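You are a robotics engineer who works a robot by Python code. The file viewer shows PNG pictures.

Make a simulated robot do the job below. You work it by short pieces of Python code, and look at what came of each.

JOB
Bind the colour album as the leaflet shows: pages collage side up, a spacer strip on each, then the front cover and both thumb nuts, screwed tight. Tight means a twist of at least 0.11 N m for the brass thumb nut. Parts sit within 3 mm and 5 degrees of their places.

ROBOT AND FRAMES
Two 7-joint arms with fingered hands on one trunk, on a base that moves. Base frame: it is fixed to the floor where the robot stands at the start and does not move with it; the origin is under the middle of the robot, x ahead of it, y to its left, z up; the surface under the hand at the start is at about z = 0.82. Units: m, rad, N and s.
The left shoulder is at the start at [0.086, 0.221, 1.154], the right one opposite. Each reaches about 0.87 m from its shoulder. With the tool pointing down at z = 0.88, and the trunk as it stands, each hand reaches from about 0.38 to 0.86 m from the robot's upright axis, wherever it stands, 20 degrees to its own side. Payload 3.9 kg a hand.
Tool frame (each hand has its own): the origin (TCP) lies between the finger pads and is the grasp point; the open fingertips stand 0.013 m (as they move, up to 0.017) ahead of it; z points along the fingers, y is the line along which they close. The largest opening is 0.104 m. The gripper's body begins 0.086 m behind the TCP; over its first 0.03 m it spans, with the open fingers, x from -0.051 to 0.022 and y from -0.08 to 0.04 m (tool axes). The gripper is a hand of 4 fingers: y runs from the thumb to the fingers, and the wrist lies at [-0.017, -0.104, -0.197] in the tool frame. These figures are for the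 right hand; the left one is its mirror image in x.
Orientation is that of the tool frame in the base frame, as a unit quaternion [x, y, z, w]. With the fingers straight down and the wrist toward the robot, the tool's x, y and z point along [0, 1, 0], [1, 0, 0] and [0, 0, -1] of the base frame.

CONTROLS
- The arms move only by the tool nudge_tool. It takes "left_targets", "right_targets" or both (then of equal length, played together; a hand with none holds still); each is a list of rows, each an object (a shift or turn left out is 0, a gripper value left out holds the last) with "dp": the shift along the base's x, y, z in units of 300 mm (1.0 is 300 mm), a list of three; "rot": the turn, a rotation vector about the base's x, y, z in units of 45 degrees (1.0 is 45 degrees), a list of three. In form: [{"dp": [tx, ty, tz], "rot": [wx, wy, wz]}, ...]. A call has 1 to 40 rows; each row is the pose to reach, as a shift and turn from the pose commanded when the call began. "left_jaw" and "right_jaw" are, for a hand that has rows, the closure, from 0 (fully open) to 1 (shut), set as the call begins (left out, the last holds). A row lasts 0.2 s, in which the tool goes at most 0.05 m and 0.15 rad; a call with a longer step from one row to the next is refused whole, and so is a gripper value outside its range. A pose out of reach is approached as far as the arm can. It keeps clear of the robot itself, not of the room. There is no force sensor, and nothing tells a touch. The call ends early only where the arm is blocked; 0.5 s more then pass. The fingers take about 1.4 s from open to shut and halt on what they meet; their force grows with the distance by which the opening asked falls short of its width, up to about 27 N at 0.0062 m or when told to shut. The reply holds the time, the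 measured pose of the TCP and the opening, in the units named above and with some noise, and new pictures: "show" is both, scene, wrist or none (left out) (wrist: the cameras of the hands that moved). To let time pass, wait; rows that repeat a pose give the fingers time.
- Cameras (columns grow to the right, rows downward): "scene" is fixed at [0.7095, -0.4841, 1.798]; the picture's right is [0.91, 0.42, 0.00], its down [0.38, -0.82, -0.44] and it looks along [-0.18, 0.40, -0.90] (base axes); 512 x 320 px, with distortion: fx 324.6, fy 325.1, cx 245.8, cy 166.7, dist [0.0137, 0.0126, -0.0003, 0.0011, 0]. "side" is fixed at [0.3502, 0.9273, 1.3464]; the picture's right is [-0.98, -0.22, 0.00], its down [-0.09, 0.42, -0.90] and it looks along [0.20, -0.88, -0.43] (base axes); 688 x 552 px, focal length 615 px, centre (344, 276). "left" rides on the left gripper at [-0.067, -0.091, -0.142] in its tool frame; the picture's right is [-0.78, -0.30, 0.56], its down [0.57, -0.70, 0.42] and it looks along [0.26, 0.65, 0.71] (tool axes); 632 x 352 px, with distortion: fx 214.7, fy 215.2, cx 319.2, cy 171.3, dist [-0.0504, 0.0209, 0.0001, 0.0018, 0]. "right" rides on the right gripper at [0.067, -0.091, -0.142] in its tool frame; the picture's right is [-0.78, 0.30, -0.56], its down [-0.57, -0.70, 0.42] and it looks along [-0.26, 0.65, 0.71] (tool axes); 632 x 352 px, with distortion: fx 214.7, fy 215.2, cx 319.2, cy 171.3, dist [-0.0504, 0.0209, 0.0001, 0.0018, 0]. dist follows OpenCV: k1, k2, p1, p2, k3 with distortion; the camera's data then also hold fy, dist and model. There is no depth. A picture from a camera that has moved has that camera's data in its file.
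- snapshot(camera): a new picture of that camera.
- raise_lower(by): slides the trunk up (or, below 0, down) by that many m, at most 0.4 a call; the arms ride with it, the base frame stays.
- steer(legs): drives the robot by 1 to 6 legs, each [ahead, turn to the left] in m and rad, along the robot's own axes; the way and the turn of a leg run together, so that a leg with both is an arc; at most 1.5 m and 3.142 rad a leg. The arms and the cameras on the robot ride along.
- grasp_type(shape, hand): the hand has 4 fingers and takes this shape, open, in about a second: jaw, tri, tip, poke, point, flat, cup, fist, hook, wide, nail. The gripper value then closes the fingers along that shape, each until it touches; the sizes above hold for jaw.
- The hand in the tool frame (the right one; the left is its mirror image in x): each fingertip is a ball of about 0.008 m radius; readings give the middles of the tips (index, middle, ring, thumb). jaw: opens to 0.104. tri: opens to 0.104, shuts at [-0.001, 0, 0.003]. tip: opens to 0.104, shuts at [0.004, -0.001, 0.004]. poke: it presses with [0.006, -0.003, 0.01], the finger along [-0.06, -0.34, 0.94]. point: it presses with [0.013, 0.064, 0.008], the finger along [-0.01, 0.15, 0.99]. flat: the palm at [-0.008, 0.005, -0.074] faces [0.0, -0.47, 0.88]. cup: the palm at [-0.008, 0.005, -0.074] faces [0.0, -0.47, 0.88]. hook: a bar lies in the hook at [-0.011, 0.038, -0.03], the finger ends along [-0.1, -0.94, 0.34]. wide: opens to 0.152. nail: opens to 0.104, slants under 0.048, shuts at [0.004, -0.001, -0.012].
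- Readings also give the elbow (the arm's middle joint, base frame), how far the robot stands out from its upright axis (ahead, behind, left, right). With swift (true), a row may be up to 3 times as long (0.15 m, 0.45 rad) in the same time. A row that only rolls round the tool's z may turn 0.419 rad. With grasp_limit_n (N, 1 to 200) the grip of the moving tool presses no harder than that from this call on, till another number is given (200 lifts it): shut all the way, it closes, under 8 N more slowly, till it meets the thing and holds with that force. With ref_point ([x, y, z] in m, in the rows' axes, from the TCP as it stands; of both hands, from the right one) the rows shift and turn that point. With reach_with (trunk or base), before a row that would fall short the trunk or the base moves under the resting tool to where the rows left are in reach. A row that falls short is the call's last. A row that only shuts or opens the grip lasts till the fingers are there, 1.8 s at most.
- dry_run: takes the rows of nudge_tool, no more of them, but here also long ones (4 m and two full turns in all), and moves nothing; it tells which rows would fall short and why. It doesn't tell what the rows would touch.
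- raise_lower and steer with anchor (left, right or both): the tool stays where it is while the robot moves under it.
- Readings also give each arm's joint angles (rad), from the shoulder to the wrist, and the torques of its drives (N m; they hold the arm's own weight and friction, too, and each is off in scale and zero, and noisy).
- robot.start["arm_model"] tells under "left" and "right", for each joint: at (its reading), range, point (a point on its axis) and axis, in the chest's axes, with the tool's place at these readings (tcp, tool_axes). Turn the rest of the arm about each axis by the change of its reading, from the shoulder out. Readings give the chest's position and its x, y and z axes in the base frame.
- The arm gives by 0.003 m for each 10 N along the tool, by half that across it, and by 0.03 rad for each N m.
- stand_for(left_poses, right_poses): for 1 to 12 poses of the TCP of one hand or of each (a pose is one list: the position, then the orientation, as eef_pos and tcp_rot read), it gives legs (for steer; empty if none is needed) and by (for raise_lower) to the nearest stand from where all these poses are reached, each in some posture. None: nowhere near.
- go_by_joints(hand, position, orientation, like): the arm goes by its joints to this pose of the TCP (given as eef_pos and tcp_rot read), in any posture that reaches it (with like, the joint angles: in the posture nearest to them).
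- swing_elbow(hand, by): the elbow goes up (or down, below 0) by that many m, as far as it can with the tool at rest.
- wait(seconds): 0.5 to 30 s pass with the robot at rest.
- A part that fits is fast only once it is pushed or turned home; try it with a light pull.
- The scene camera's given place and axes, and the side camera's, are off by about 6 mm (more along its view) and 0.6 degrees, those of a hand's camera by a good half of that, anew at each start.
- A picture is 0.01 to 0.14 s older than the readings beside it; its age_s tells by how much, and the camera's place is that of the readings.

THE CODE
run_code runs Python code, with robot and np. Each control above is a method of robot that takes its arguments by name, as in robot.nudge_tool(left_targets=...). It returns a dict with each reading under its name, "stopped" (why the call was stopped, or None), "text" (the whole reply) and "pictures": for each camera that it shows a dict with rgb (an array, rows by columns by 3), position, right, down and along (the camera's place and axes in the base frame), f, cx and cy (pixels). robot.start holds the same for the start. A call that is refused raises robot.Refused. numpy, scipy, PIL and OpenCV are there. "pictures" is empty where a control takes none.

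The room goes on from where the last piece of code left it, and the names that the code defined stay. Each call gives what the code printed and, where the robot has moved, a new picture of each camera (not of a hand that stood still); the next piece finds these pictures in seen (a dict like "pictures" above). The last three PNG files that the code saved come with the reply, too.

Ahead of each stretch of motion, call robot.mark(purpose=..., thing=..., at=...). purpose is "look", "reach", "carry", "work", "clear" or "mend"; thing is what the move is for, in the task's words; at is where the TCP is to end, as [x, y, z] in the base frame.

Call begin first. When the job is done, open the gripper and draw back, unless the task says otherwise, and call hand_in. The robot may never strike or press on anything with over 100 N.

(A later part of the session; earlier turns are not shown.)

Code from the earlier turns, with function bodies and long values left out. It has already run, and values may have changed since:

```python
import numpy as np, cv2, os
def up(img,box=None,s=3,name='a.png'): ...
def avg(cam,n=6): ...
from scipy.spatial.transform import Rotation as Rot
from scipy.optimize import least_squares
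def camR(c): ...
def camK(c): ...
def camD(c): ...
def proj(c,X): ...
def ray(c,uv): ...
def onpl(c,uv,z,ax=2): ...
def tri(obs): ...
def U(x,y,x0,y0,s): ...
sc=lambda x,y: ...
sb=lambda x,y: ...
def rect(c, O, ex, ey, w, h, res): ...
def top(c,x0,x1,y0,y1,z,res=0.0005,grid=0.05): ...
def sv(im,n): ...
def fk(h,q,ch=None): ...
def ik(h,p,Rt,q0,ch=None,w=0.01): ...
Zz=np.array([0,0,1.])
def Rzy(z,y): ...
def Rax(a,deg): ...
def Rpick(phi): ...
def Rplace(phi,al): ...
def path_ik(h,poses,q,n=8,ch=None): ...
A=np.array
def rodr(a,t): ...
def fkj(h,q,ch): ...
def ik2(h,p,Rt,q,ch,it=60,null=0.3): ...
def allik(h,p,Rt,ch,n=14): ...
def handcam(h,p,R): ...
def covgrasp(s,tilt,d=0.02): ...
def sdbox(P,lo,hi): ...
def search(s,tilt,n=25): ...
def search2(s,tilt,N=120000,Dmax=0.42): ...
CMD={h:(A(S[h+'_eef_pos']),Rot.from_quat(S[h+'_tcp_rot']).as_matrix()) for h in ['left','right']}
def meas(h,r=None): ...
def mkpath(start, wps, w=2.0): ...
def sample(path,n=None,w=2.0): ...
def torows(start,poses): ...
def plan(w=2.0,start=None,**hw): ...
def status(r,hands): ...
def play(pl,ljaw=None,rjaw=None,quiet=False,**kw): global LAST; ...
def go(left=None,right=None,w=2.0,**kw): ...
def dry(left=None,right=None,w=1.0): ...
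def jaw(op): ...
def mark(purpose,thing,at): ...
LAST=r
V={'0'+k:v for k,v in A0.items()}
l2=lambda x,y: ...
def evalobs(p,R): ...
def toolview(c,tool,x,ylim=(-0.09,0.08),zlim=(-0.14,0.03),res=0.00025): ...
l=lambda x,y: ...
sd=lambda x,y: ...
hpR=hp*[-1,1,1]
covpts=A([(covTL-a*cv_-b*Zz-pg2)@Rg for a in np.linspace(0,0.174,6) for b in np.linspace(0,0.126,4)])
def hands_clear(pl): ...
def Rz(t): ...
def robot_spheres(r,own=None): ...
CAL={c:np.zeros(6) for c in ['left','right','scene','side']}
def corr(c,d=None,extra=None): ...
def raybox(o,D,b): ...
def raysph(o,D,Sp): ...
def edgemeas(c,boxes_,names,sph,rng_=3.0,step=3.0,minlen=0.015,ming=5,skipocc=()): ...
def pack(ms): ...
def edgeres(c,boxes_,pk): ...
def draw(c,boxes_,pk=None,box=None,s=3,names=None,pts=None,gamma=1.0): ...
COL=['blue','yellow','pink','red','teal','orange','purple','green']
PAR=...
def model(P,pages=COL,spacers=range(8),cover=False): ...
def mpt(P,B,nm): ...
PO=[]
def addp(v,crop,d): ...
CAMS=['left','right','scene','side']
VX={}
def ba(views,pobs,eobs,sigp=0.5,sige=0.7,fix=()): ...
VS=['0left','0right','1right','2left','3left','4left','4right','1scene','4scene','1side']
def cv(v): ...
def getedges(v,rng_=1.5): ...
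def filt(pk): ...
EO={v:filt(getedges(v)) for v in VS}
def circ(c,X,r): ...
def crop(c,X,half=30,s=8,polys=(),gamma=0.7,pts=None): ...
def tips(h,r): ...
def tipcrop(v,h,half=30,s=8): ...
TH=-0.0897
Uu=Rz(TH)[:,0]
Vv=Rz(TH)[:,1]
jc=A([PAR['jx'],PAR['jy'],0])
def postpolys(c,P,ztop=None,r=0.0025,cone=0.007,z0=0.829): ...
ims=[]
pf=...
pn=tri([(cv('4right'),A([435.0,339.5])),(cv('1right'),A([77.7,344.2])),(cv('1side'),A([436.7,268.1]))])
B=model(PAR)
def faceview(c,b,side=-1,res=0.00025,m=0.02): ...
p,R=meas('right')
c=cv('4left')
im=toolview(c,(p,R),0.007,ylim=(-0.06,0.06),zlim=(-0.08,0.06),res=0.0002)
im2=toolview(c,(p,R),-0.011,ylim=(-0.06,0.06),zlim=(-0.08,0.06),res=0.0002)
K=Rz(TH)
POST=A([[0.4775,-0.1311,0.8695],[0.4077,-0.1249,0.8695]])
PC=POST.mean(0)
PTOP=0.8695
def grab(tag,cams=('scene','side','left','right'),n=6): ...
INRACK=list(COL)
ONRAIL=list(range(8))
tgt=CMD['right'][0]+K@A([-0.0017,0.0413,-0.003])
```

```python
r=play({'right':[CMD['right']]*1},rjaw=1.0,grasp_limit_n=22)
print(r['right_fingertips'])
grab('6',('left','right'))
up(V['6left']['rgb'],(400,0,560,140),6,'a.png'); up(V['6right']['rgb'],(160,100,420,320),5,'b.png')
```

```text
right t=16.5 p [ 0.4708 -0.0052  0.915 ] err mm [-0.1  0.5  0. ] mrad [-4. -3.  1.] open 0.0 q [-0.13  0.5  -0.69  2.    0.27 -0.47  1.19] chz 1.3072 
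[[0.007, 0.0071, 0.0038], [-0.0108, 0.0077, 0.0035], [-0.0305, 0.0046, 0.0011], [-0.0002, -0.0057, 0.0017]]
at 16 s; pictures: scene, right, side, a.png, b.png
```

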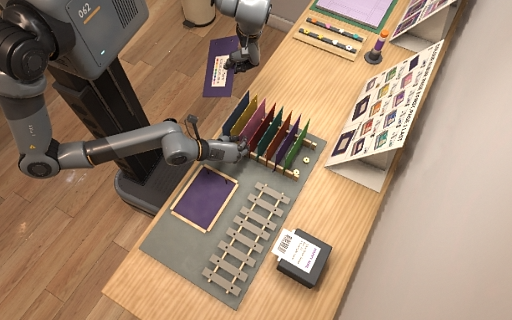

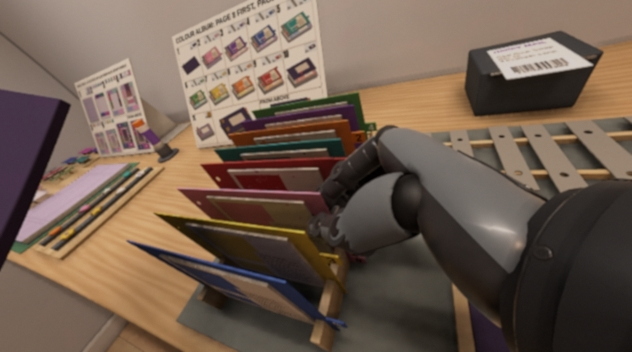

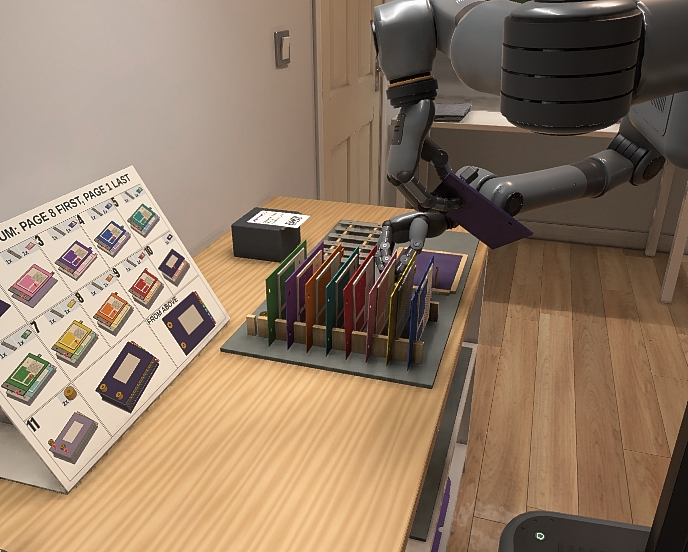

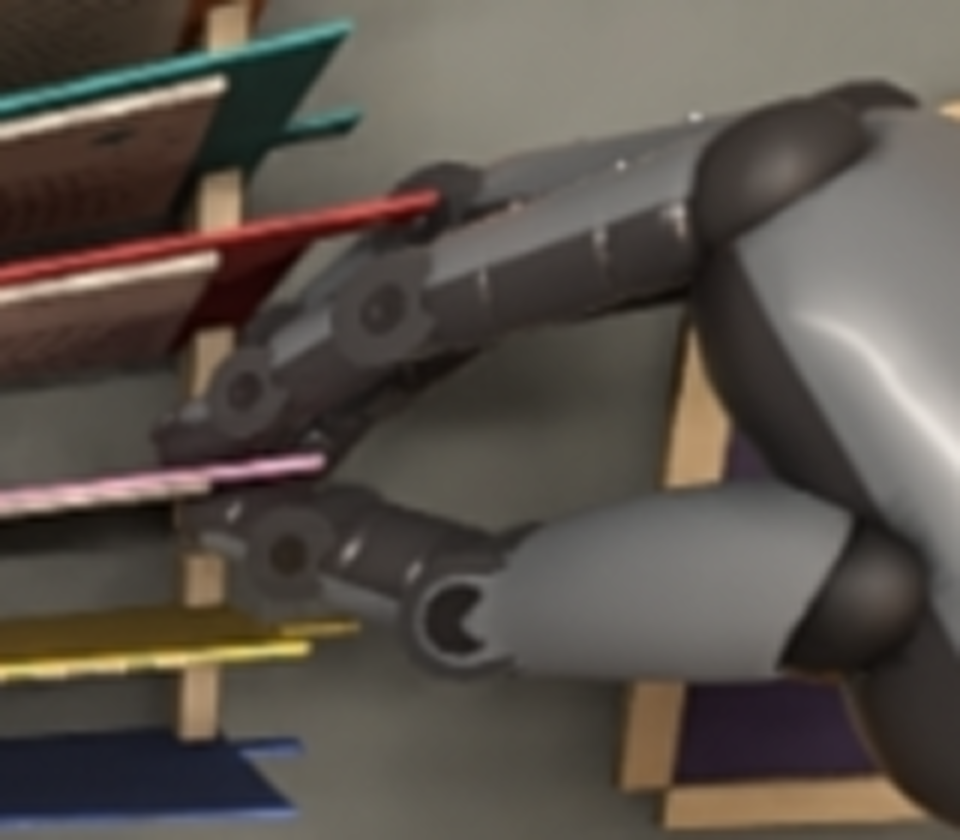

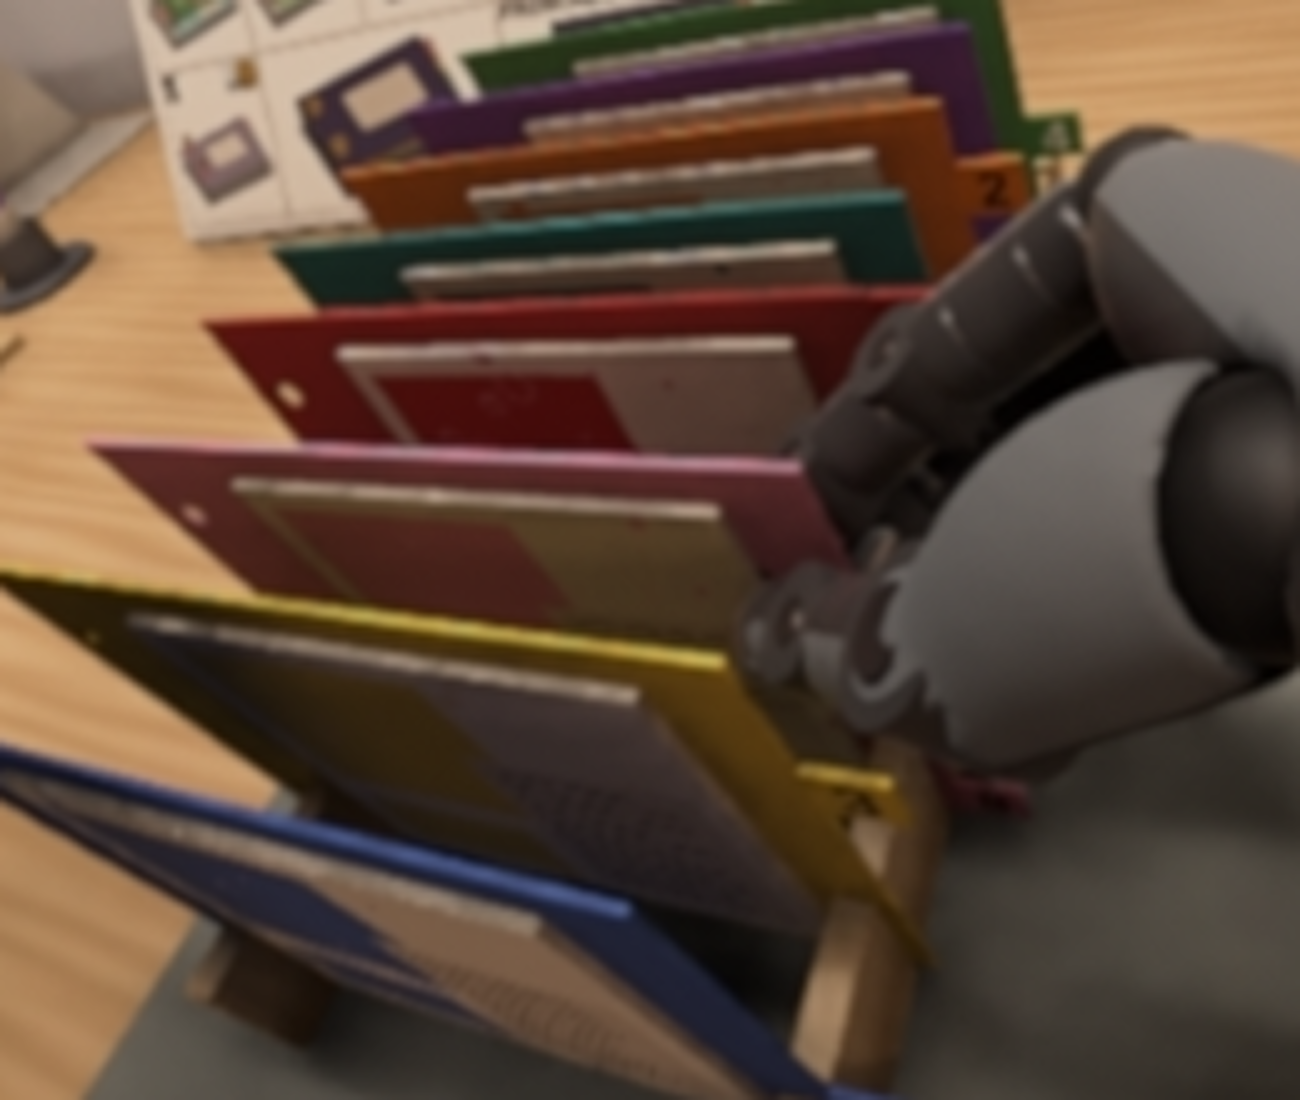

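```python
def about(pose,pt,R,shift=(0,0,0)): return (pt+R@(pose[0]-pt)+A(shift,float),R@pose[1])
g0=CMD['right']; piv=mpt(PAR,B,'pink.TR')+0.016*Vv; piv[2]=0.855
w1=about(g0,piv,Rax(Uu,14),[0,0,0.009]+0.001*Uu); w2=about(g0,piv,Rax(Uu,13),[0,0,0.040]+0.002*Uu)
w3=(g0[0]+K@A([0.002,-0.04,0.062]),Rax(Uu,3)@g0[1])
mark('carry','pink page',w3[0])
go(right=[(*w1,0.008,0.06),(*w2,0.015),(*w3,0.02,0.08)],w=1.5)
print(LAST['right_fingertips']); INRACK.remove('pink')
grab('7',('left','right','side'))
up(V['7left']['rgb'],(300,0,632,170),4,'a.png'); up(V['7right']['rgb'],(100,100,420,350),4,'b.png')
```

```text
right t=18.9 p [ 0.4684 -0.0456  0.9777] err mm [-0.9  0.1  0.7] mrad [-1. -4. -5.] open 0.0 q [-0.15  0.69 -0.6   2.19  0.41 -0.48  1.26] chz 1.3072 
[[0.007, 0.0071, 0.0038], [-0.0107, 0.0076, 0.0028], [-0.0298, 0.0012, 0.0005], [-0.0002, -0.0057, 0.0017]]
at 19 s; pictures: scene, right, side, a.png, b.png
```

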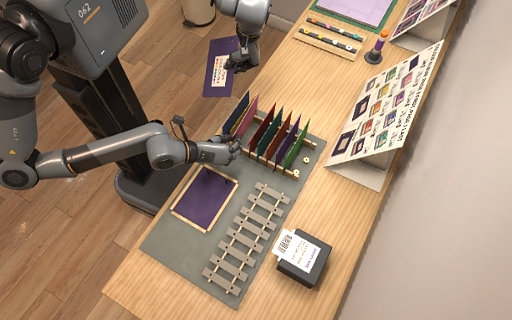

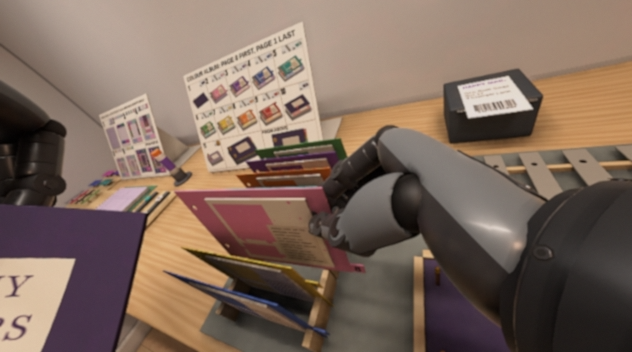

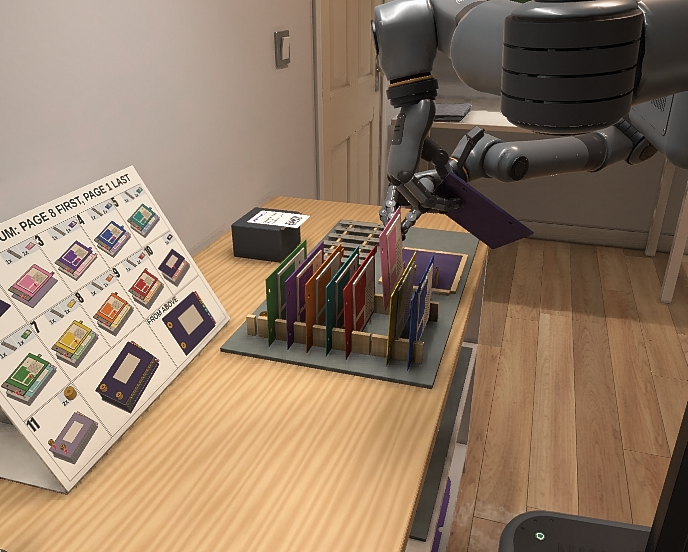

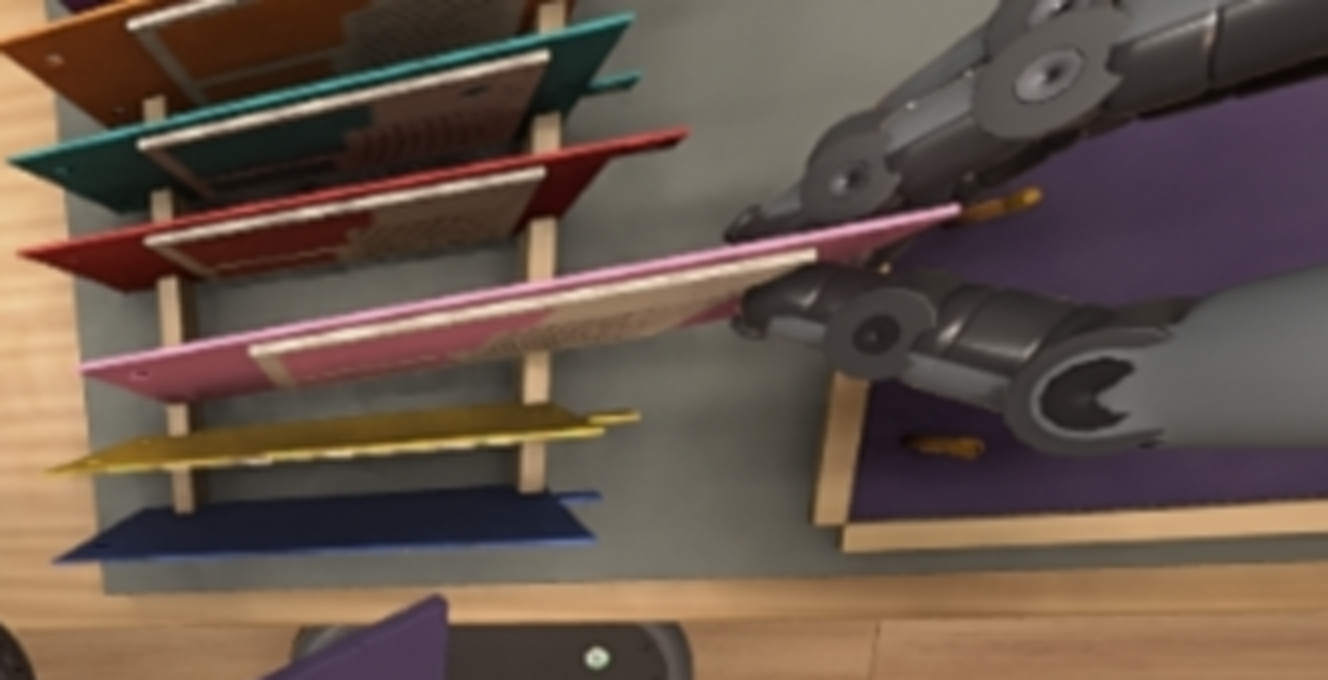

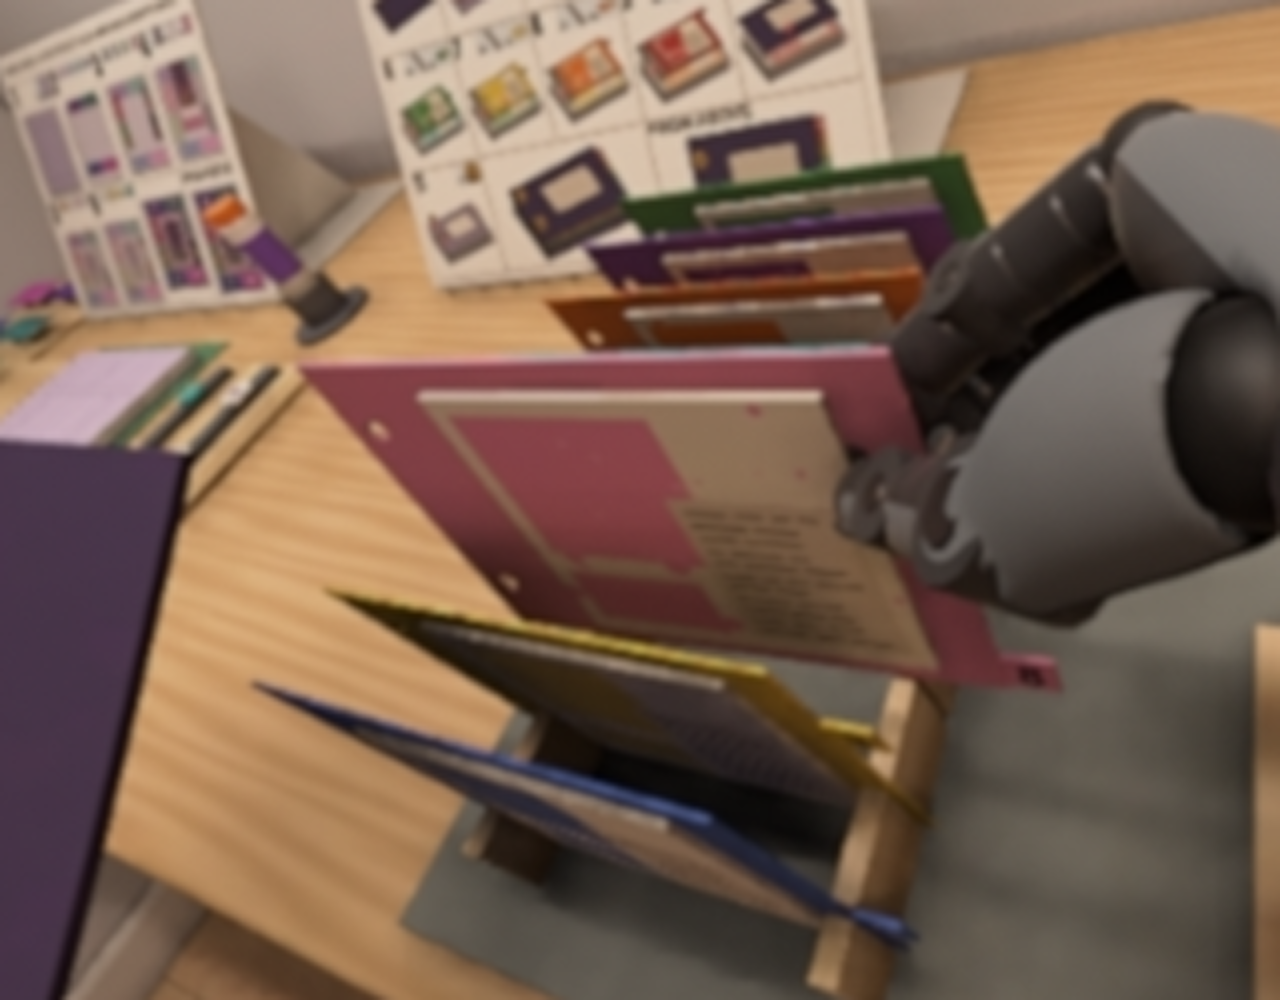

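```python
PH=A([0.00075,0.085,0.060]); HOLES=A([[0,0.074,0.035],[0,0.074,-0.035]])
def comp(a,b): return (a[0]+a[1]@b[0],a[1]@b[1])
def inv(a): return (-a[1].T@a[0],a[1].T)
def pert(a,d): return (a[0]+a[1]@d[:3],a[1]@Rot.from_rotvec(d[3:]).as_matrix())
def occl(c):
    sph=robot_spheres(c['rd'],c['cam'])
    if COVER_IN_LEFT:
        p,R=meas('left',c['rd']); sph=np.r_[sph,np.c_[p+covpts@R.T,np.full(len(covpts),0.027)]]
    return sph
COVER_IN_LEFT=True
def fitbox(views,pose,half,picks=(),ranges=(4,2,1.5),prior=(0.004,0.08),edgeok=None,wts=None,extra=None,verbose=True,minlen=0.015):
    # picks: (view, local point, pixel)
    p0=pose; E={}
    for rg_ in ([None] if picks else [])+list(ranges):
        E={}
        if rg_:
            for v in views:
                c=cv(v); Bx={k:b for k,b in model(PAR,c['pages'],[]).items() if k in COL}; Bx['obj']=(pose[0],pose[1],half)
                pk=pack(edgemeas(c,Bx,['obj'],occl(c),rng_=rg_,step=2.5,ming=3,minlen=minlen))
                if pk and edgeok is not None:
                    ok=edgeok(v,pk['obj'][0]); pk={'obj':tuple(z[ok] for z in pk['obj'])} if ok.any() else {}
                E[v]=pk
        cs={v:cv(v) for v in set(list(views)+[q[0] for q in picks])}
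        def f(d,split=False):
            q=pert(pose,d); Bx={'obj':(q[0],q[1],half)}
            rr={v:edgeres(cs[v],Bx,E[v]) for v in E}
            rp=[proj(cs[v],q[0]+q[1]@A(l))[0]-uv for v,l,uv in picks]
            if split: return rr,rp
            e=np.concatenate([np.zeros(0)]+[rr[v]/(0.3*max(1,rg_/1.5)) for v in rr]); e=np.sign(e)*np.sqrt(np.log1p(e*e))*0.45
            pr=np.r_[(q[0]-p0[0])/prior[0],Rot.from_matrix(q[1]@p0[1].T).as_rotvec()/prior[1]]
            return np.r_[e,np.concatenate([np.zeros(0)]+rp)/0.3,pr,extra(q) if extra else []]
        s=least_squares(f,np.zeros(6),x_scale=[0.001]*3+[0.01]*3); rr,rp=f(s.x,True); pose=pert(pose,s.x)
    if verbose: print({v:(len(r),round(float(np.median(np.abs(r))),2) if len(r) else None) for v,r in rr.items()},[x.round(1).tolist() for x in rp])
    return pose,E
def holepolys(c,pose,hl,r=0.003,n=0,off=0):
    t=np.linspace(0,2*np.pi,20); a,b=[(1,2),(0,2),(0,1)][n]
    return [proj(c,pose[0]+(h+off*np.eye(3)[n]+r*(np.cos(t)[:,None]*np.eye(3)[a]+np.sin(t)[:,None]*np.eye(3)[b]))@pose[1].T) for h in hl]
G0=comp(inv(V['6right']['tool']),B['pink'][:2])
pose=comp(meas('right'),G0)
C_=lambda sy,sz:A([0,sy*PH[1],sz*PH[2]])
picks=[('7right',C_(1,1),U(298,367,100,100,4)),('7right',C_(-1,1),U(887,349,100,100,4)),('7right',HOLES[0],U(379,430,100,100,4)),('7right',HOLES[1],U(509,581,100,100,4)),('7left',C_(1,1),U(81,369,300,0,4)),('7left',C_(-1,1),U(959,208,300,0,4))]
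pose,E=fitbox(['7right','7left'],pose,PH,picks,ranges=(2,1.5))
G=comp(inv(meas('right')),pose); print(G0,G,np.degrees(Rot.from_matrix(G[1]@G0[1].T).as_rotvec()))
print('TCP in page',inv(G)[0])
sv(draw(cv('7right'),{'obj':(*pose,PH)},E['7right'],box=(160,170,380,290),s=6,pts=pose[0]+HOLES@pose[1].T),'a.png')
```

```text
{'7right': (101, 0.09), '7left': (129, 0.26)} [[-0.9, 0.5], [-0.6, 2.3], [-0.0, 1.0], [0.6, 0.1], [-1.8, -0.5], [1.4, -0.6]]
(array([0.0194, 0.0024, 0.0798]), array([[-0.0024,  0.5763,  0.8172],
       [ 1.    , -0.0011,  0.0037],
       [ 0.003 ,  0.8172, -0.5763]])) (array([ 0.0206, -0.006 ,  0.0793]), array([[-0.0391,  0.5795,  0.814 ],
       [ 0.9946, -0.0561,  0.0877],
       [ 0.0965,  0.813 , -0.5742]])) [5.3602 0.1521 2.1132]
TCP in page [-0.0009 -0.0767  0.0293]
at 19 s; pictures: a.png
```

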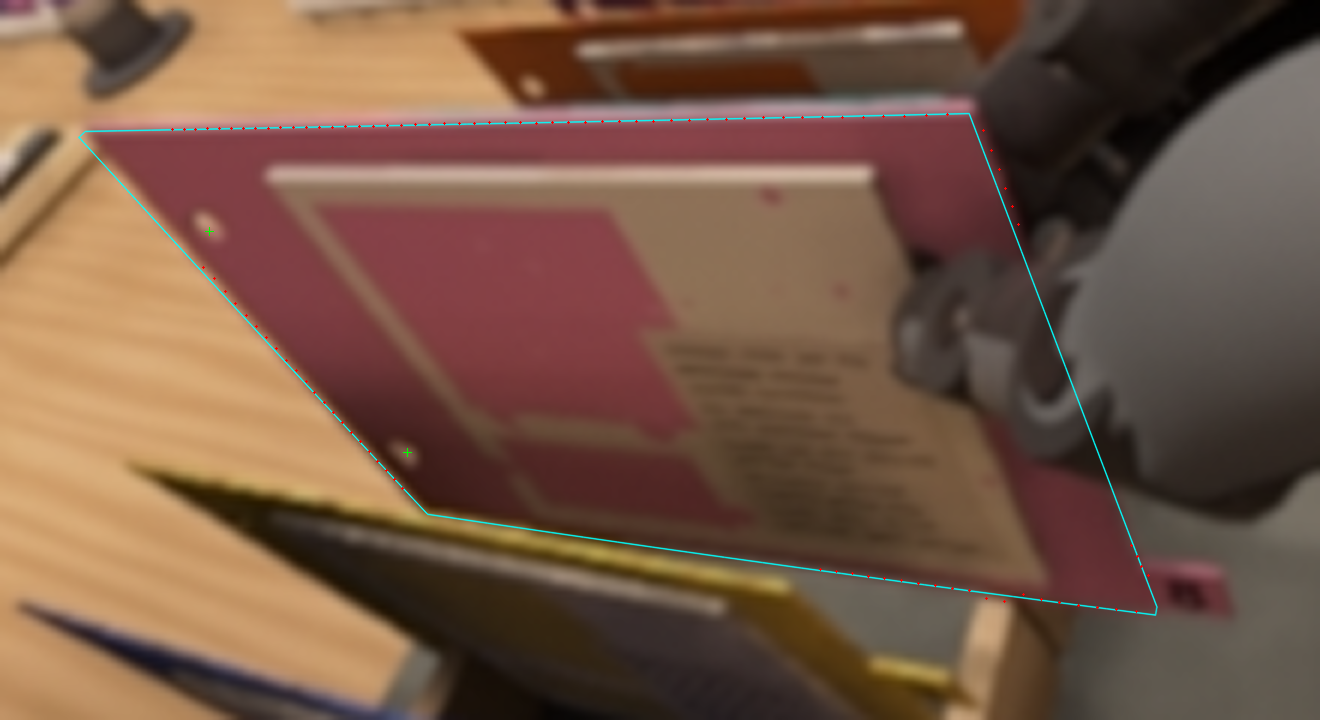

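```python
Rflat=np.array([-Zz,Vv,Uu]).T
def page_at(zh,al,d=(0,0),yaw=0,hy=0.074,roll=0):
    R=Rax(Zz,yaw)@Rax(Uu,-al)@Rax(Vv,roll)@Rflat; h=A([PC[0],PC[1],zh])+d[0]*Uu+d[1]*Vv
    return (h-R@A([0,hy,0]),R)
def tool_for(pose,G): return comp(pose,inv(G))
def slerpR(a,b,s): return Rot.from_rotvec(s*Rot.from_matrix(b@a.T).as_rotvec()).as_matrix()@a
def corners(pose,h): return pose[0]+A([[a*h[0],b*h[1],c*h[2]] for a in(-1,1) for b in(-1,0,1) for c in(-1,0,1)])@pose[1].T
hov=tool_for(page_at(PTOP+0.016,10),G)
c0=CMD['right']
Rw=[(c0[0]-0.15*Vv+[0,0,0.008],c0[1],0.04),(hov[0]+[0,0,0.045]+0.02*Vv,slerpR(c0[1],hov[1],0.7)),(*hov,0.025,0.12)]
pl=plan(w=2.0,right=Rw)
for t in pl['right']:
    cs=corners(comp(t,G),PH); print(t[0].round(3),'page zmin %.3f ymax %.3f xmin %.3f'%(cs[:,2].min(),cs[:,1].max(),cs[:,0].min()),'hand zmin %.3f'%(t[0]+hpR@t[1].T)[:,2].min())
r=dry(right=Rw)
```

```text
[ 0.468 -0.056  0.978] page zmin 0.888 ymax 0.111 xmin 0.461 hand zmin 0.930
[ 0.466 -0.084  0.979] page zmin 0.890 ymax 0.083 xmin 0.458 hand zmin 0.931
[ 0.462 -0.122  0.981] page zmin 0.892 ymax 0.045 xmin 0.455 hand zmin 0.933
[ 0.459 -0.16   0.983] page zmin 0.894 ymax 0.007 xmin 0.451 hand zmin 0.935
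[ 0.457 -0.188  0.983] page zmin 0.894 ymax -0.022 xmin 0.446 hand zmin 0.935
[ 0.456 -0.203  0.981] page zmin 0.894 ymax -0.037 xmin 0.437 hand zmin 0.932
[ 0.457 -0.211  0.978] page zmin 0.893 ymax -0.045 xmin 0.426 hand zmin 0.928
[ 0.457 -0.219  0.975] page zmin 0.895 ymax -0.054 xmin 0.416 hand zmin 0.924
[ 0.458 -0.227  0.971] page zmin 0.895 ymax -0.062 xmin 0.407 hand zmin 0.922
[ 0.459 -0.235  0.968] page zmin 0.896 ymax -0.070 xmin 0.398 hand zmin 0.920
[ 0.459 -0.242  0.965] page zmin 0.897 ymax -0.077 xmin 0.391 hand zmin 0.919
[ 0.46  -0.25   0.961] page zmin 0.899 ymax -0.085 xmin 0.384 hand zmin 0.919
[ 0.46  -0.257  0.956] page zmin 0.899 ymax -0.092 xmin 0.379 hand zmin 0.918
[ 0.46  -0.263  0.947] page zmin 0.897 ymax -0.098 xmin 0.375 hand zmin 0.913
[ 0.459 -0.268  0.935] page zmin 0.892 ymax -0.102 xmin 0.372 hand zmin 0.903
[ 0.459 -0.273  0.924] page zmin 0.887 ymax -0.107 xmin 0.370 hand zmin 0.893
[ 0.459 -0.277  0.916] page zmin 0.884 ymax -0.110 xmin 0.369 hand zmin 0.884
[ 0.458 -0.278  0.913] page zmin 0.883 ymax -0.112 xmin 0.369 hand zmin 0.879
every row is in reach
right fingertips at the last pose, as now bent (base frame): [[0.463, -0.273, 0.904], [0.448, -0.282, 0.906], [0.433, -0.293, 0.914], [0.457, -0.275, 0.917]]
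at 19 s; pictures: scene, side
```

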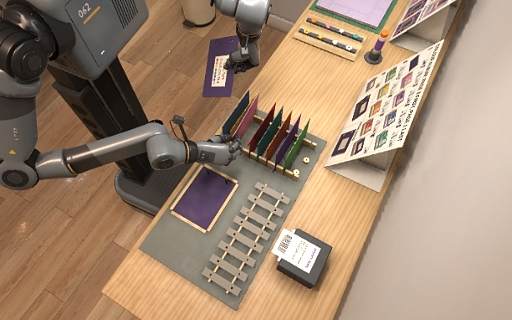

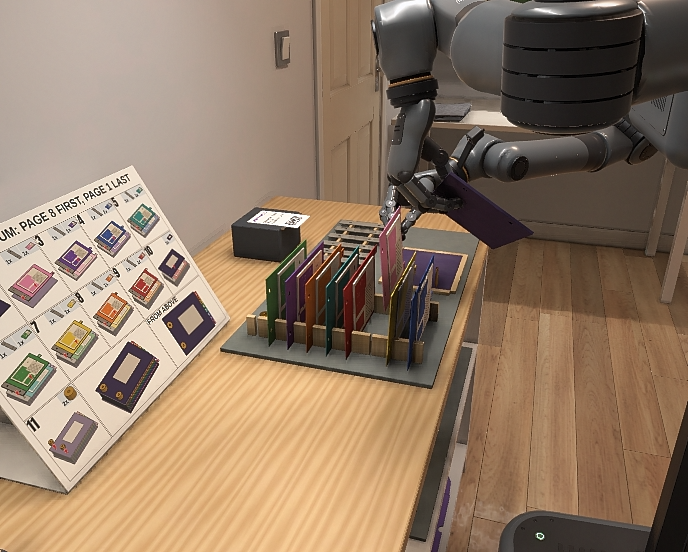

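```python
mark('carry','pink page',hov[0])
play(pl); print(LAST['right_fingertips'],LAST['right_elbow'])
grab('8')
pose=comp(meas('right'),G)
sv(draw(cv('8right'),{'obj':(*pose,PH)},box=(140,150,400,320),s=5,pts=np.r_[pose[0]+HOLES@pose[1].T,POST]),'a.png')
sv(draw(cv('8left'),{'obj':(*pose,PH)},box=(490,0,632,160),s=7,pts=np.r_[pose[0]+HOLES@pose[1].T,POST]),'b.png')
```

```text
right t=23.1 p [ 0.4586 -0.277   0.9108] err mm [ 0.1  1.3 -1.8] mrad [ 0. -0. -1.] open 0.0 q [ 0.78  1.18 -1.18  1.39  2.11 -1.37  1.21] chz 1.3112 
[[0.007, 0.0071, 0.0038], [-0.0107, 0.0076, 0.0028], [-0.0289, 0.0009, 0.0], [-0.0002, -0.0057, 0.0017]] [0.2378, -0.4574, 1.2434]
at 23 s; pictures: scene, right, side, a.png, b.png
```

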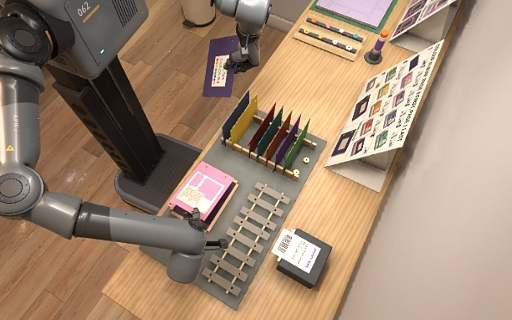

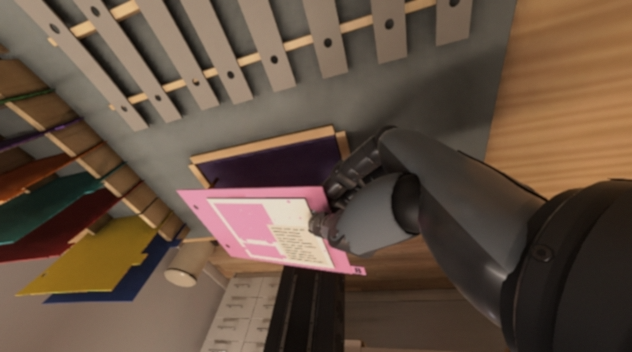

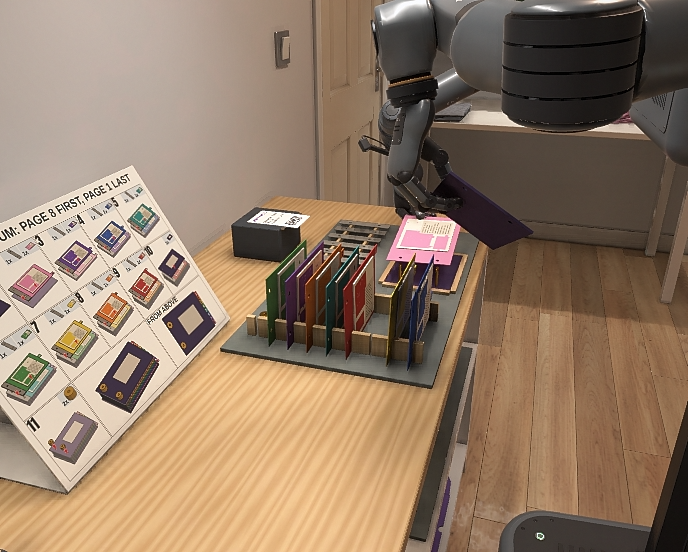

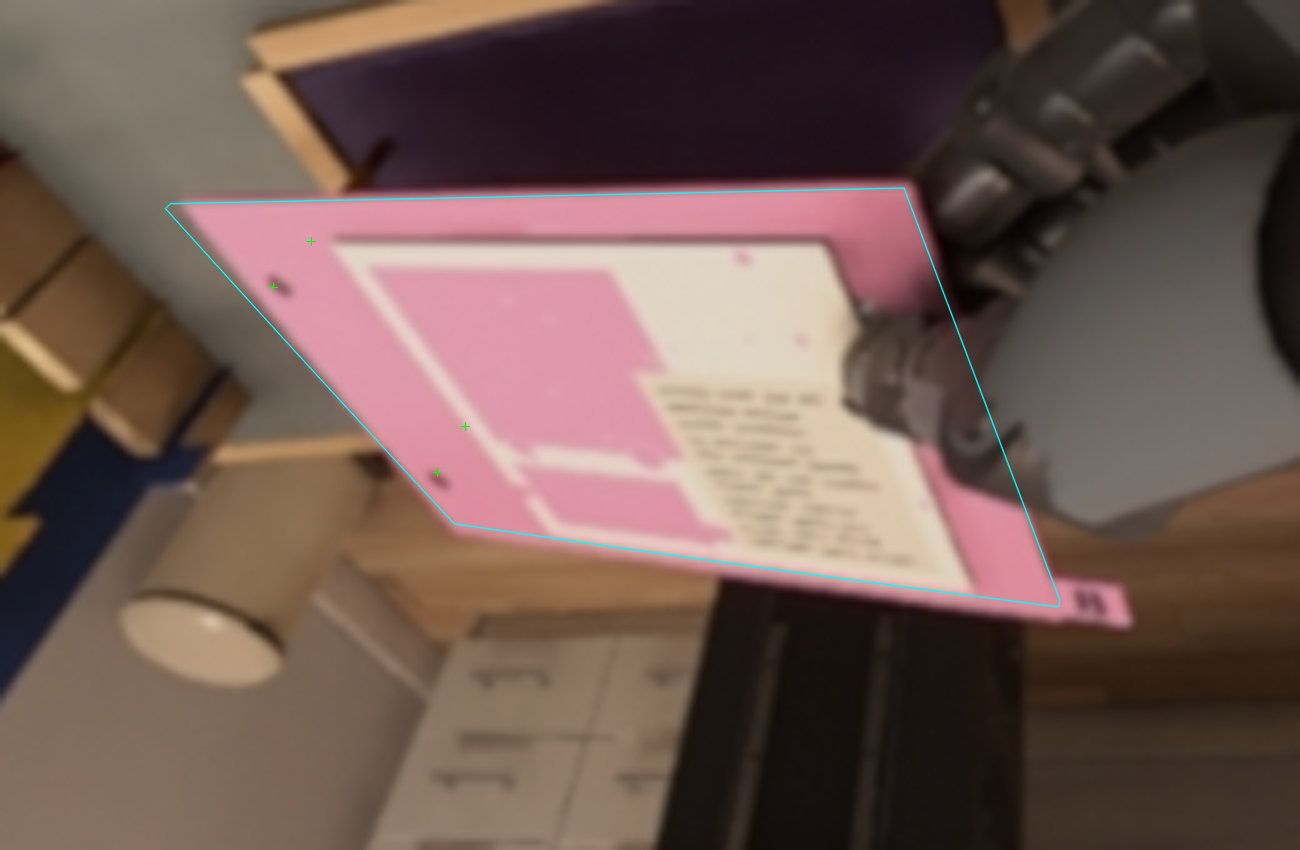

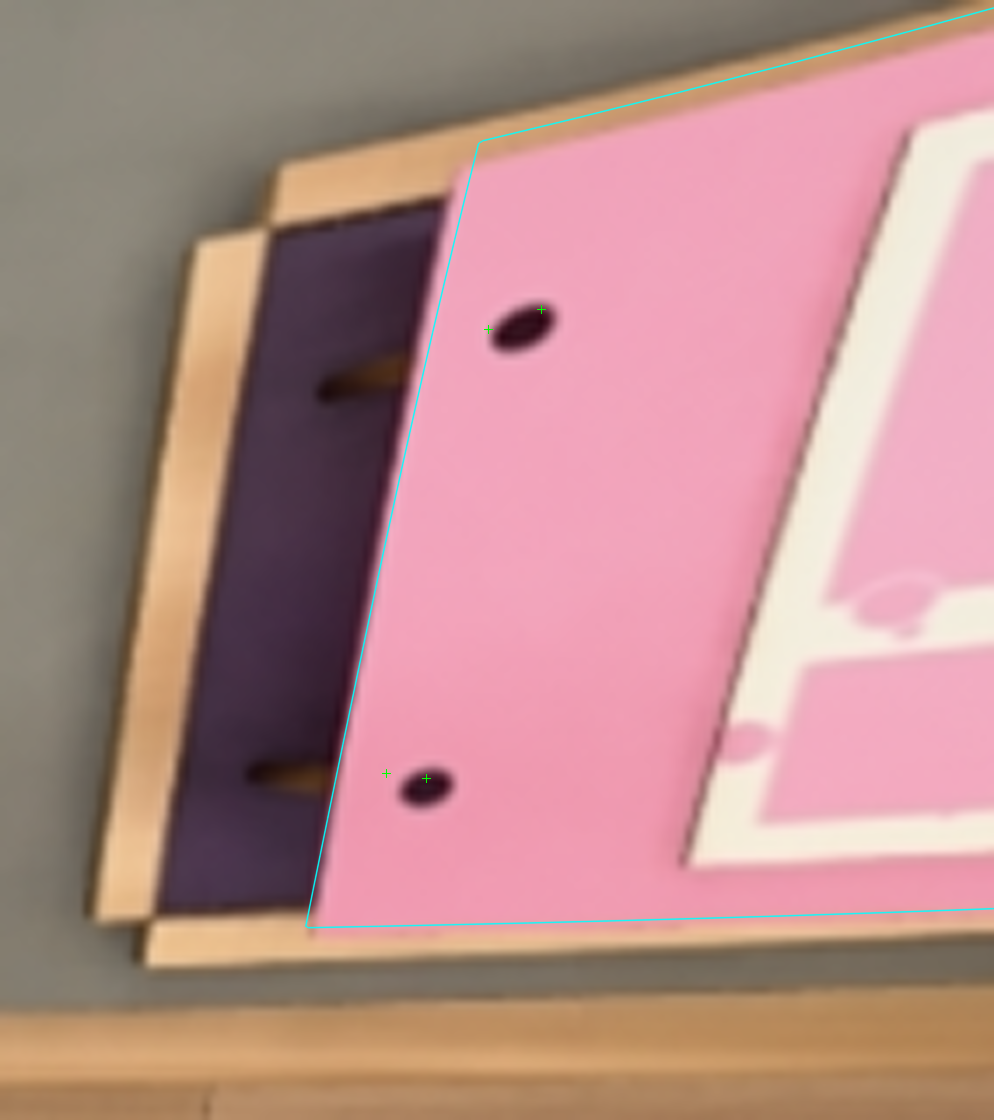

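```python
status(LAST,['left'])
def getedges(v,rng_=1.5):
    c=cv(v); B=model(PAR,c['pages'],c['spacers'],c['cover']); sph=robot_spheres(c['rd'],c['cam'])
    if v[0] not in '012' or len(v.replace(c['cam'],''))>1:
        p,R=meas('left',c['rd']); sph=np.r_[sph,np.c_[p+covpts@R.T,np.full(len(covpts),0.027)]]
    B.update(c.get('occ',{}))
    names=[n for n in B if (n in COL and n not in MOVED) or (n[0]=='j' and c['jig']) or (n[0]=='s' and n[1].isdigit()) or n=='mat']
    return filt(pack(edgemeas(c,B,names,sph,rng_=rng_,step=4.0,skipocc=[(n,'c'+n) for n in COL])))
MOVED=['red','yellow']
for v in ['8left','8right','8side','8scene']: V[v]['occ']={'obj':(*pose,PH+0.003)}
p7=comp(V['7right']['tool'],G)
for v in ['7left','7right','7side']: V[v]['occ']={'obj':(*p7,PH+0.003)}
VS=VS+['7left','7right','8left','8right']
for rg_ in (2.5,1.5):
    for v in VS[-4:]: EO[v]=getedges(v,rg_)
    s=ba(VS,PO,EO,sigp=0.4,sige=1.5,fix=('st',))
print({k:round(float(v),4) for k,v in PAR.items()}); print({c:(CAL[c]*1e3).round(1) for c in CAMS}); print({c:(VX[c]*1e3).round(1) for c in VX})
def blob(c,uv,rad=7,dark=True):
    img=c['rgb'].astype(np.float32); uv=A(uv,float)
    for it in range(3):
        x0,y0=np.round(uv).astype(int); R_=int(rad*1.25)+1
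        w=cv2.copyMakeBorder(img,30,30,30,30,cv2.BORDER_REPLICATE)[y0+30-R_:y0+31+R_,x0+30-R_:x0+31+R_]; yy,xx=np.mgrid[-R_:R_+1,-R_:R_+1]; rr=np.hypot(xx+x0-uv[0],yy+y0-uv[1])
        bg=np.median(w[(rr>rad*0.6)&(rr<rad)],0); d=np.linalg.norm(w-bg,axis=2)*(rr<rad)
        m=d>0.4*d.max(); n,lab=cv2.connectedComponents(m.astype(np.uint8))
        k=min(range(1,n),key=lambda k:rr[lab==k].mean()); m=cv2.dilate((lab==k).astype(np.uint8),np.ones((3,3)))>0
        wt=np.clip(d/d[m].max()-0.2,0,0.6)*m; uv=A([x0+(wt*xx).sum()/wt.sum(),y0+(wt*yy).sum()/wt.sum()])
    return uv
hl=[blob(V['8left'],U(523,327,490,0,7),8),blob(V['8left'],U(427,787,490,0,7),8)]; hr=[blob(V['8right'],U(281,286,140,150,5),4.5),blob(V['8right'],U(439,479,140,150,5),4)]
for i in range(2):
    X,e=tri([(cv('8left'),hl[i]),(cv('8right'),hr[i])]); print(hl[i],hr[i],X,e,(X-POST[i])@K*1e3)
ims=[]
for v,i in [('7left',0),('7left',1),('8left',0),('8left',1),('8right',0),('7right',0),('4right',1),('0right',0)]:
    c=cv(v); ims.append(crop(c,POST[i]-Zz*(0.017 if v!='4right' else 0),20,10,postpolys(c,POST[i],r=0.002,cone=0.002),gamma=0.7))
sv(np.vstack([np.hstack(ims[:4]),np.hstack(ims[4:])]),'a.png')
```

```text
left t=23.1 p [0.3838 0.1102 1.0829] err mm [-1.2  0.2  0.9] mrad [ 5. -4. -3.] open 0.0 q [ 1.1   1.1  -1.05  2.24  1.69 -1.79  1.88] chz 1.3112 
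{'0left': (501, 0.25), '0right': (503, 0.13), '1right': (475, 0.17), '2left': (252, 0.12), '3left': (135, 0.08), '4left': (350, 0.16), '4right': (440, 0.25), '1scene': (262, 0.12), '4scene': (325, 0.13), '1side': (447, 0.24), '7left': (201, 0.13), '7right': (171, 0.22), '8left': (194, 0.23), '8right': (378, 0.2)}
{'0left': (501, 0.26), '0right': (503, 0.13), '1right': (475, 0.17), '2left': (252, 0.12), '3left': (135, 0.08), '4left': (350, 0.16), '4right': (440, 0.25), '1scene': (262, 0.11), '4scene': (325, 0.13), '1side': (447, 0.23), '7left': (199, 0.13), '7right': (167, 0.21), '8left': (191, 0.19), '8right': (473, 0.11)}
{'zm': 0.8273, 'mx': 0.5277, 'my': -0.1348, 'mt': -0.0914, 'mw': 0.3387, 'ml': 0.6196, 'jx': 0.4362, 'jy': -0.2019, 'jt': -0.0905, 'jw': 0.1283, 'jl': 0.1782, 'rw': 0.0096, 'rh': 0.0047, 'px': 0.4172, 'py': 0.0759, 'pt': -0.0906, 'pitch': 0.032, 'pw': 0.1691, 'ph': 0.1186, 'pth': 0.0013, 'sz': 0.8382, 'sl': 0.1203, 'sw': 0.0218, 'st': 0.002, 'sx0': 0.6269, 'sy0': -0.1021, 'sa0': -0.0905, 'sx1': 0.622, 'sy1': -0.1484, 'sa1': -0.0903, 'sx2': 0.6193, 'sy2': -0.197, 'sa2': -0.089, 'sx3': 0.6132, 'sy3': -0.2324, 'sa3': -0.0893, 'sx4': 0.6097, 'sy4': -0.2752, 'sa4': -0.0888, 'sx5': 0.6053, 'sy5': -0.3208, 'sa5': -0.0912, 'sx6': 0.6008, 'sy6': -0.3664, 'sa6': -0.0901, 'sx7': 0.5987, 'sy7': -0.4086, 'sa7': -0.0905}
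{'left': array([ 1.5, -0. ,  2.6, -2.9,  6.9, -2.4]), 'right': array([-3.8, -3.6, -0.1,  2. ,  8.2, -4.1]), 'scene': array([ 0.4, -1.9, -2.2, -1.4,  0.8, -1.1]), 'side': array([-2.1,  4.2, -3.1,  2.3,  0.8,  3. ])}
{'0left': array([-0.3, -0.1,  0.7, -0.1,  0.8,  1.4]), '0right': array([ 0.3,  0.6, -0.1, -0.2, -0.1, -0.3]), '1right': array([ 0.3, -0.1, -0.1,  1.4, -0.7, -1.5]), '2left': array([ 0.6,  0.6, -0.6, -0.9,  0.8, -0.7]), '3left': array([-0.2, -0. ,  0.3,  0.5, -0.1, -0.2]), '4left': array([-0.4,  0.7, -0.1, -1.3, -0.9,  0.5]), '4right': array([-0.4,  0. , -0.5, -1.4, -0. ,  2.2]), '7left': array([ 0.1, -0.5, -0.1,  0.9,  0.1, -0.8]), '7right': array([-0. , -0.3,  0.1,  0.3,  0.1,  0.4]), '8left': array([ 0.1, -0.6, -0. ,  0.9, -0.3, -0.3]), '8right': array([-0.3, -0.3,  0.5,  0.1,  1.2, -1.1])}
[564.317  46.43 ] [195.4848 206.7696] [ 0.4781 -0.1306  0.8813] [array([0.2, 0.4]), array([-0.4, -0.3])] [ 0.5217  0.5346 11.7547]
[550.4673 112.1218] [227.259  245.6301] [ 0.4084 -0.1247  0.8842] [array([0.4, 0.5]), array([-0.4, -0.4])] [ 0.6954  0.2317 14.7074]
at 23 s; pictures: a.png
```

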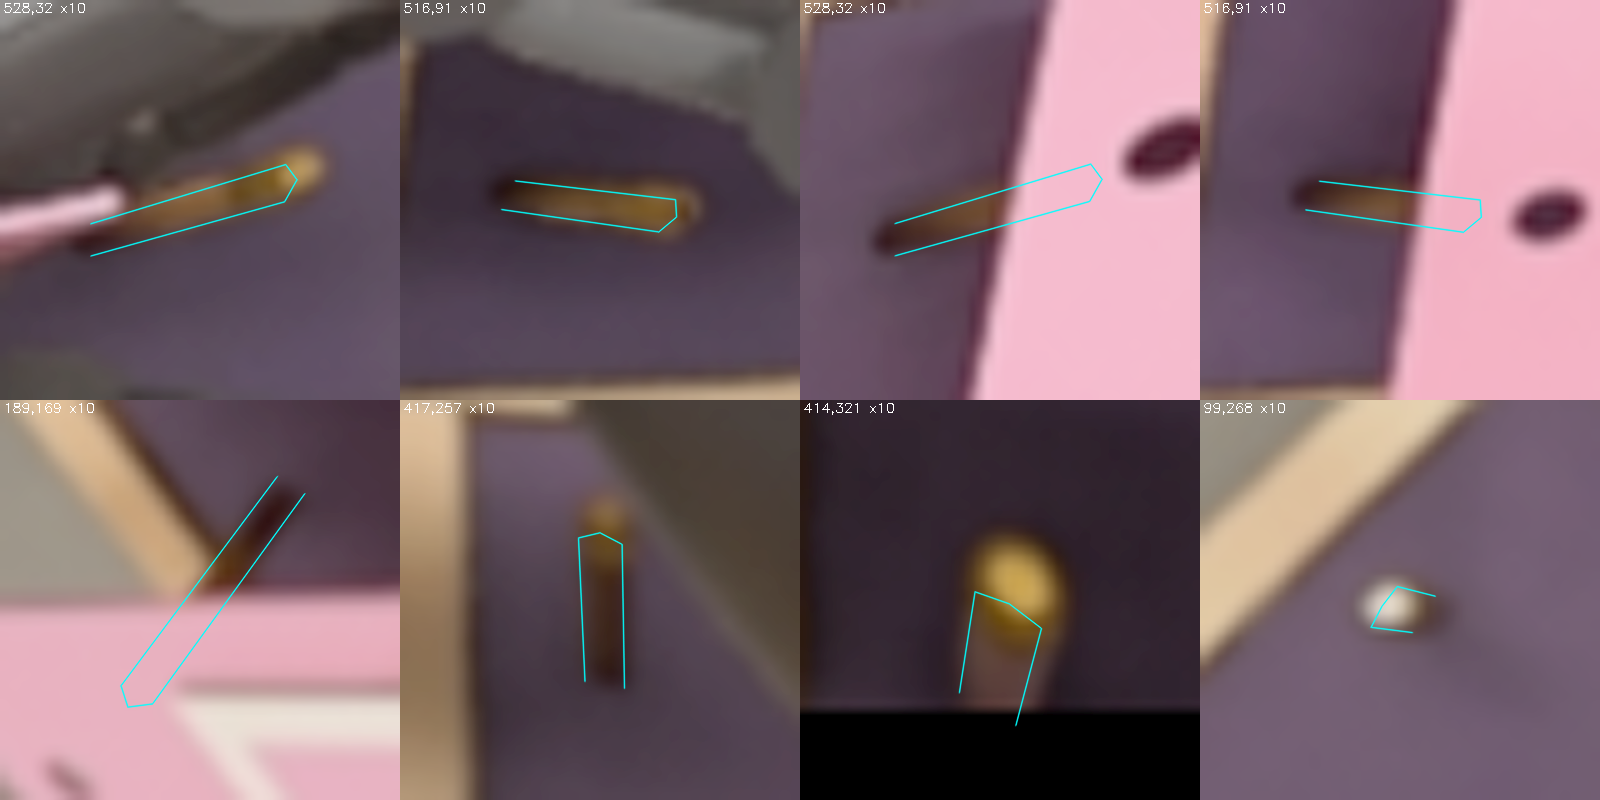

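```python
pf=tri([(cv('7left'),A([557.5,48.2])),(cv('7right'),A([437.0,268.8])),(cv('2left'),A([245.1,338.0])),(cv('0right'),A([117.6,288.1])),(cv('1right'),A([129.2,290.6])),(cv('1side'),A([400.0,263.2]))])
pn=tri([(cv('7left'),A([543.3,111.5])),(cv('4right'),A([435.1,339.3])),(cv('1right'),A([77.7,344.2])),(cv('1side'),A([436.7,268.1]))])
print(pf,pn,np.linalg.norm(pf[0]-pn[0]))
for v,uv in [('7left',[557.5,48.2]),('7left',[543.3,111.5])]:
    print(onpl(cv(v),uv,0.8705))
for uv in ([528+8.8-0.5,32+24.1-0.5],[516+10.9-0.5,91+19.5-0.5]): print(onpl(cv('8left'),uv,0.8315))
```

```text
(array([ 0.4781, -0.1313,  0.8693]), [array([-0.1,  0.7]), array([-0.4,  0.5]), array([ 0.7, -0.2]), array([-0.2, -0.4]), array([ 0.3, -0.4]), array([-0.2, -0.3])]) (array([ 0.4081, -0.1253,  0.8683]), [array([-0.3,  0.3]), array([-0.2,  1.4]), array([ 1.2, -1. ]), array([ 0. , -0.2])]) 0.07028679493744648
[[ 0.4788 -0.1307  0.8705]]
[[ 0.4087 -0.1245  0.8705]]
[[ 0.4775 -0.1294  0.8315]]
[[ 0.4082 -0.1235  0.8315]]
at 23 s; pictures: none, as the robot has not moved
```

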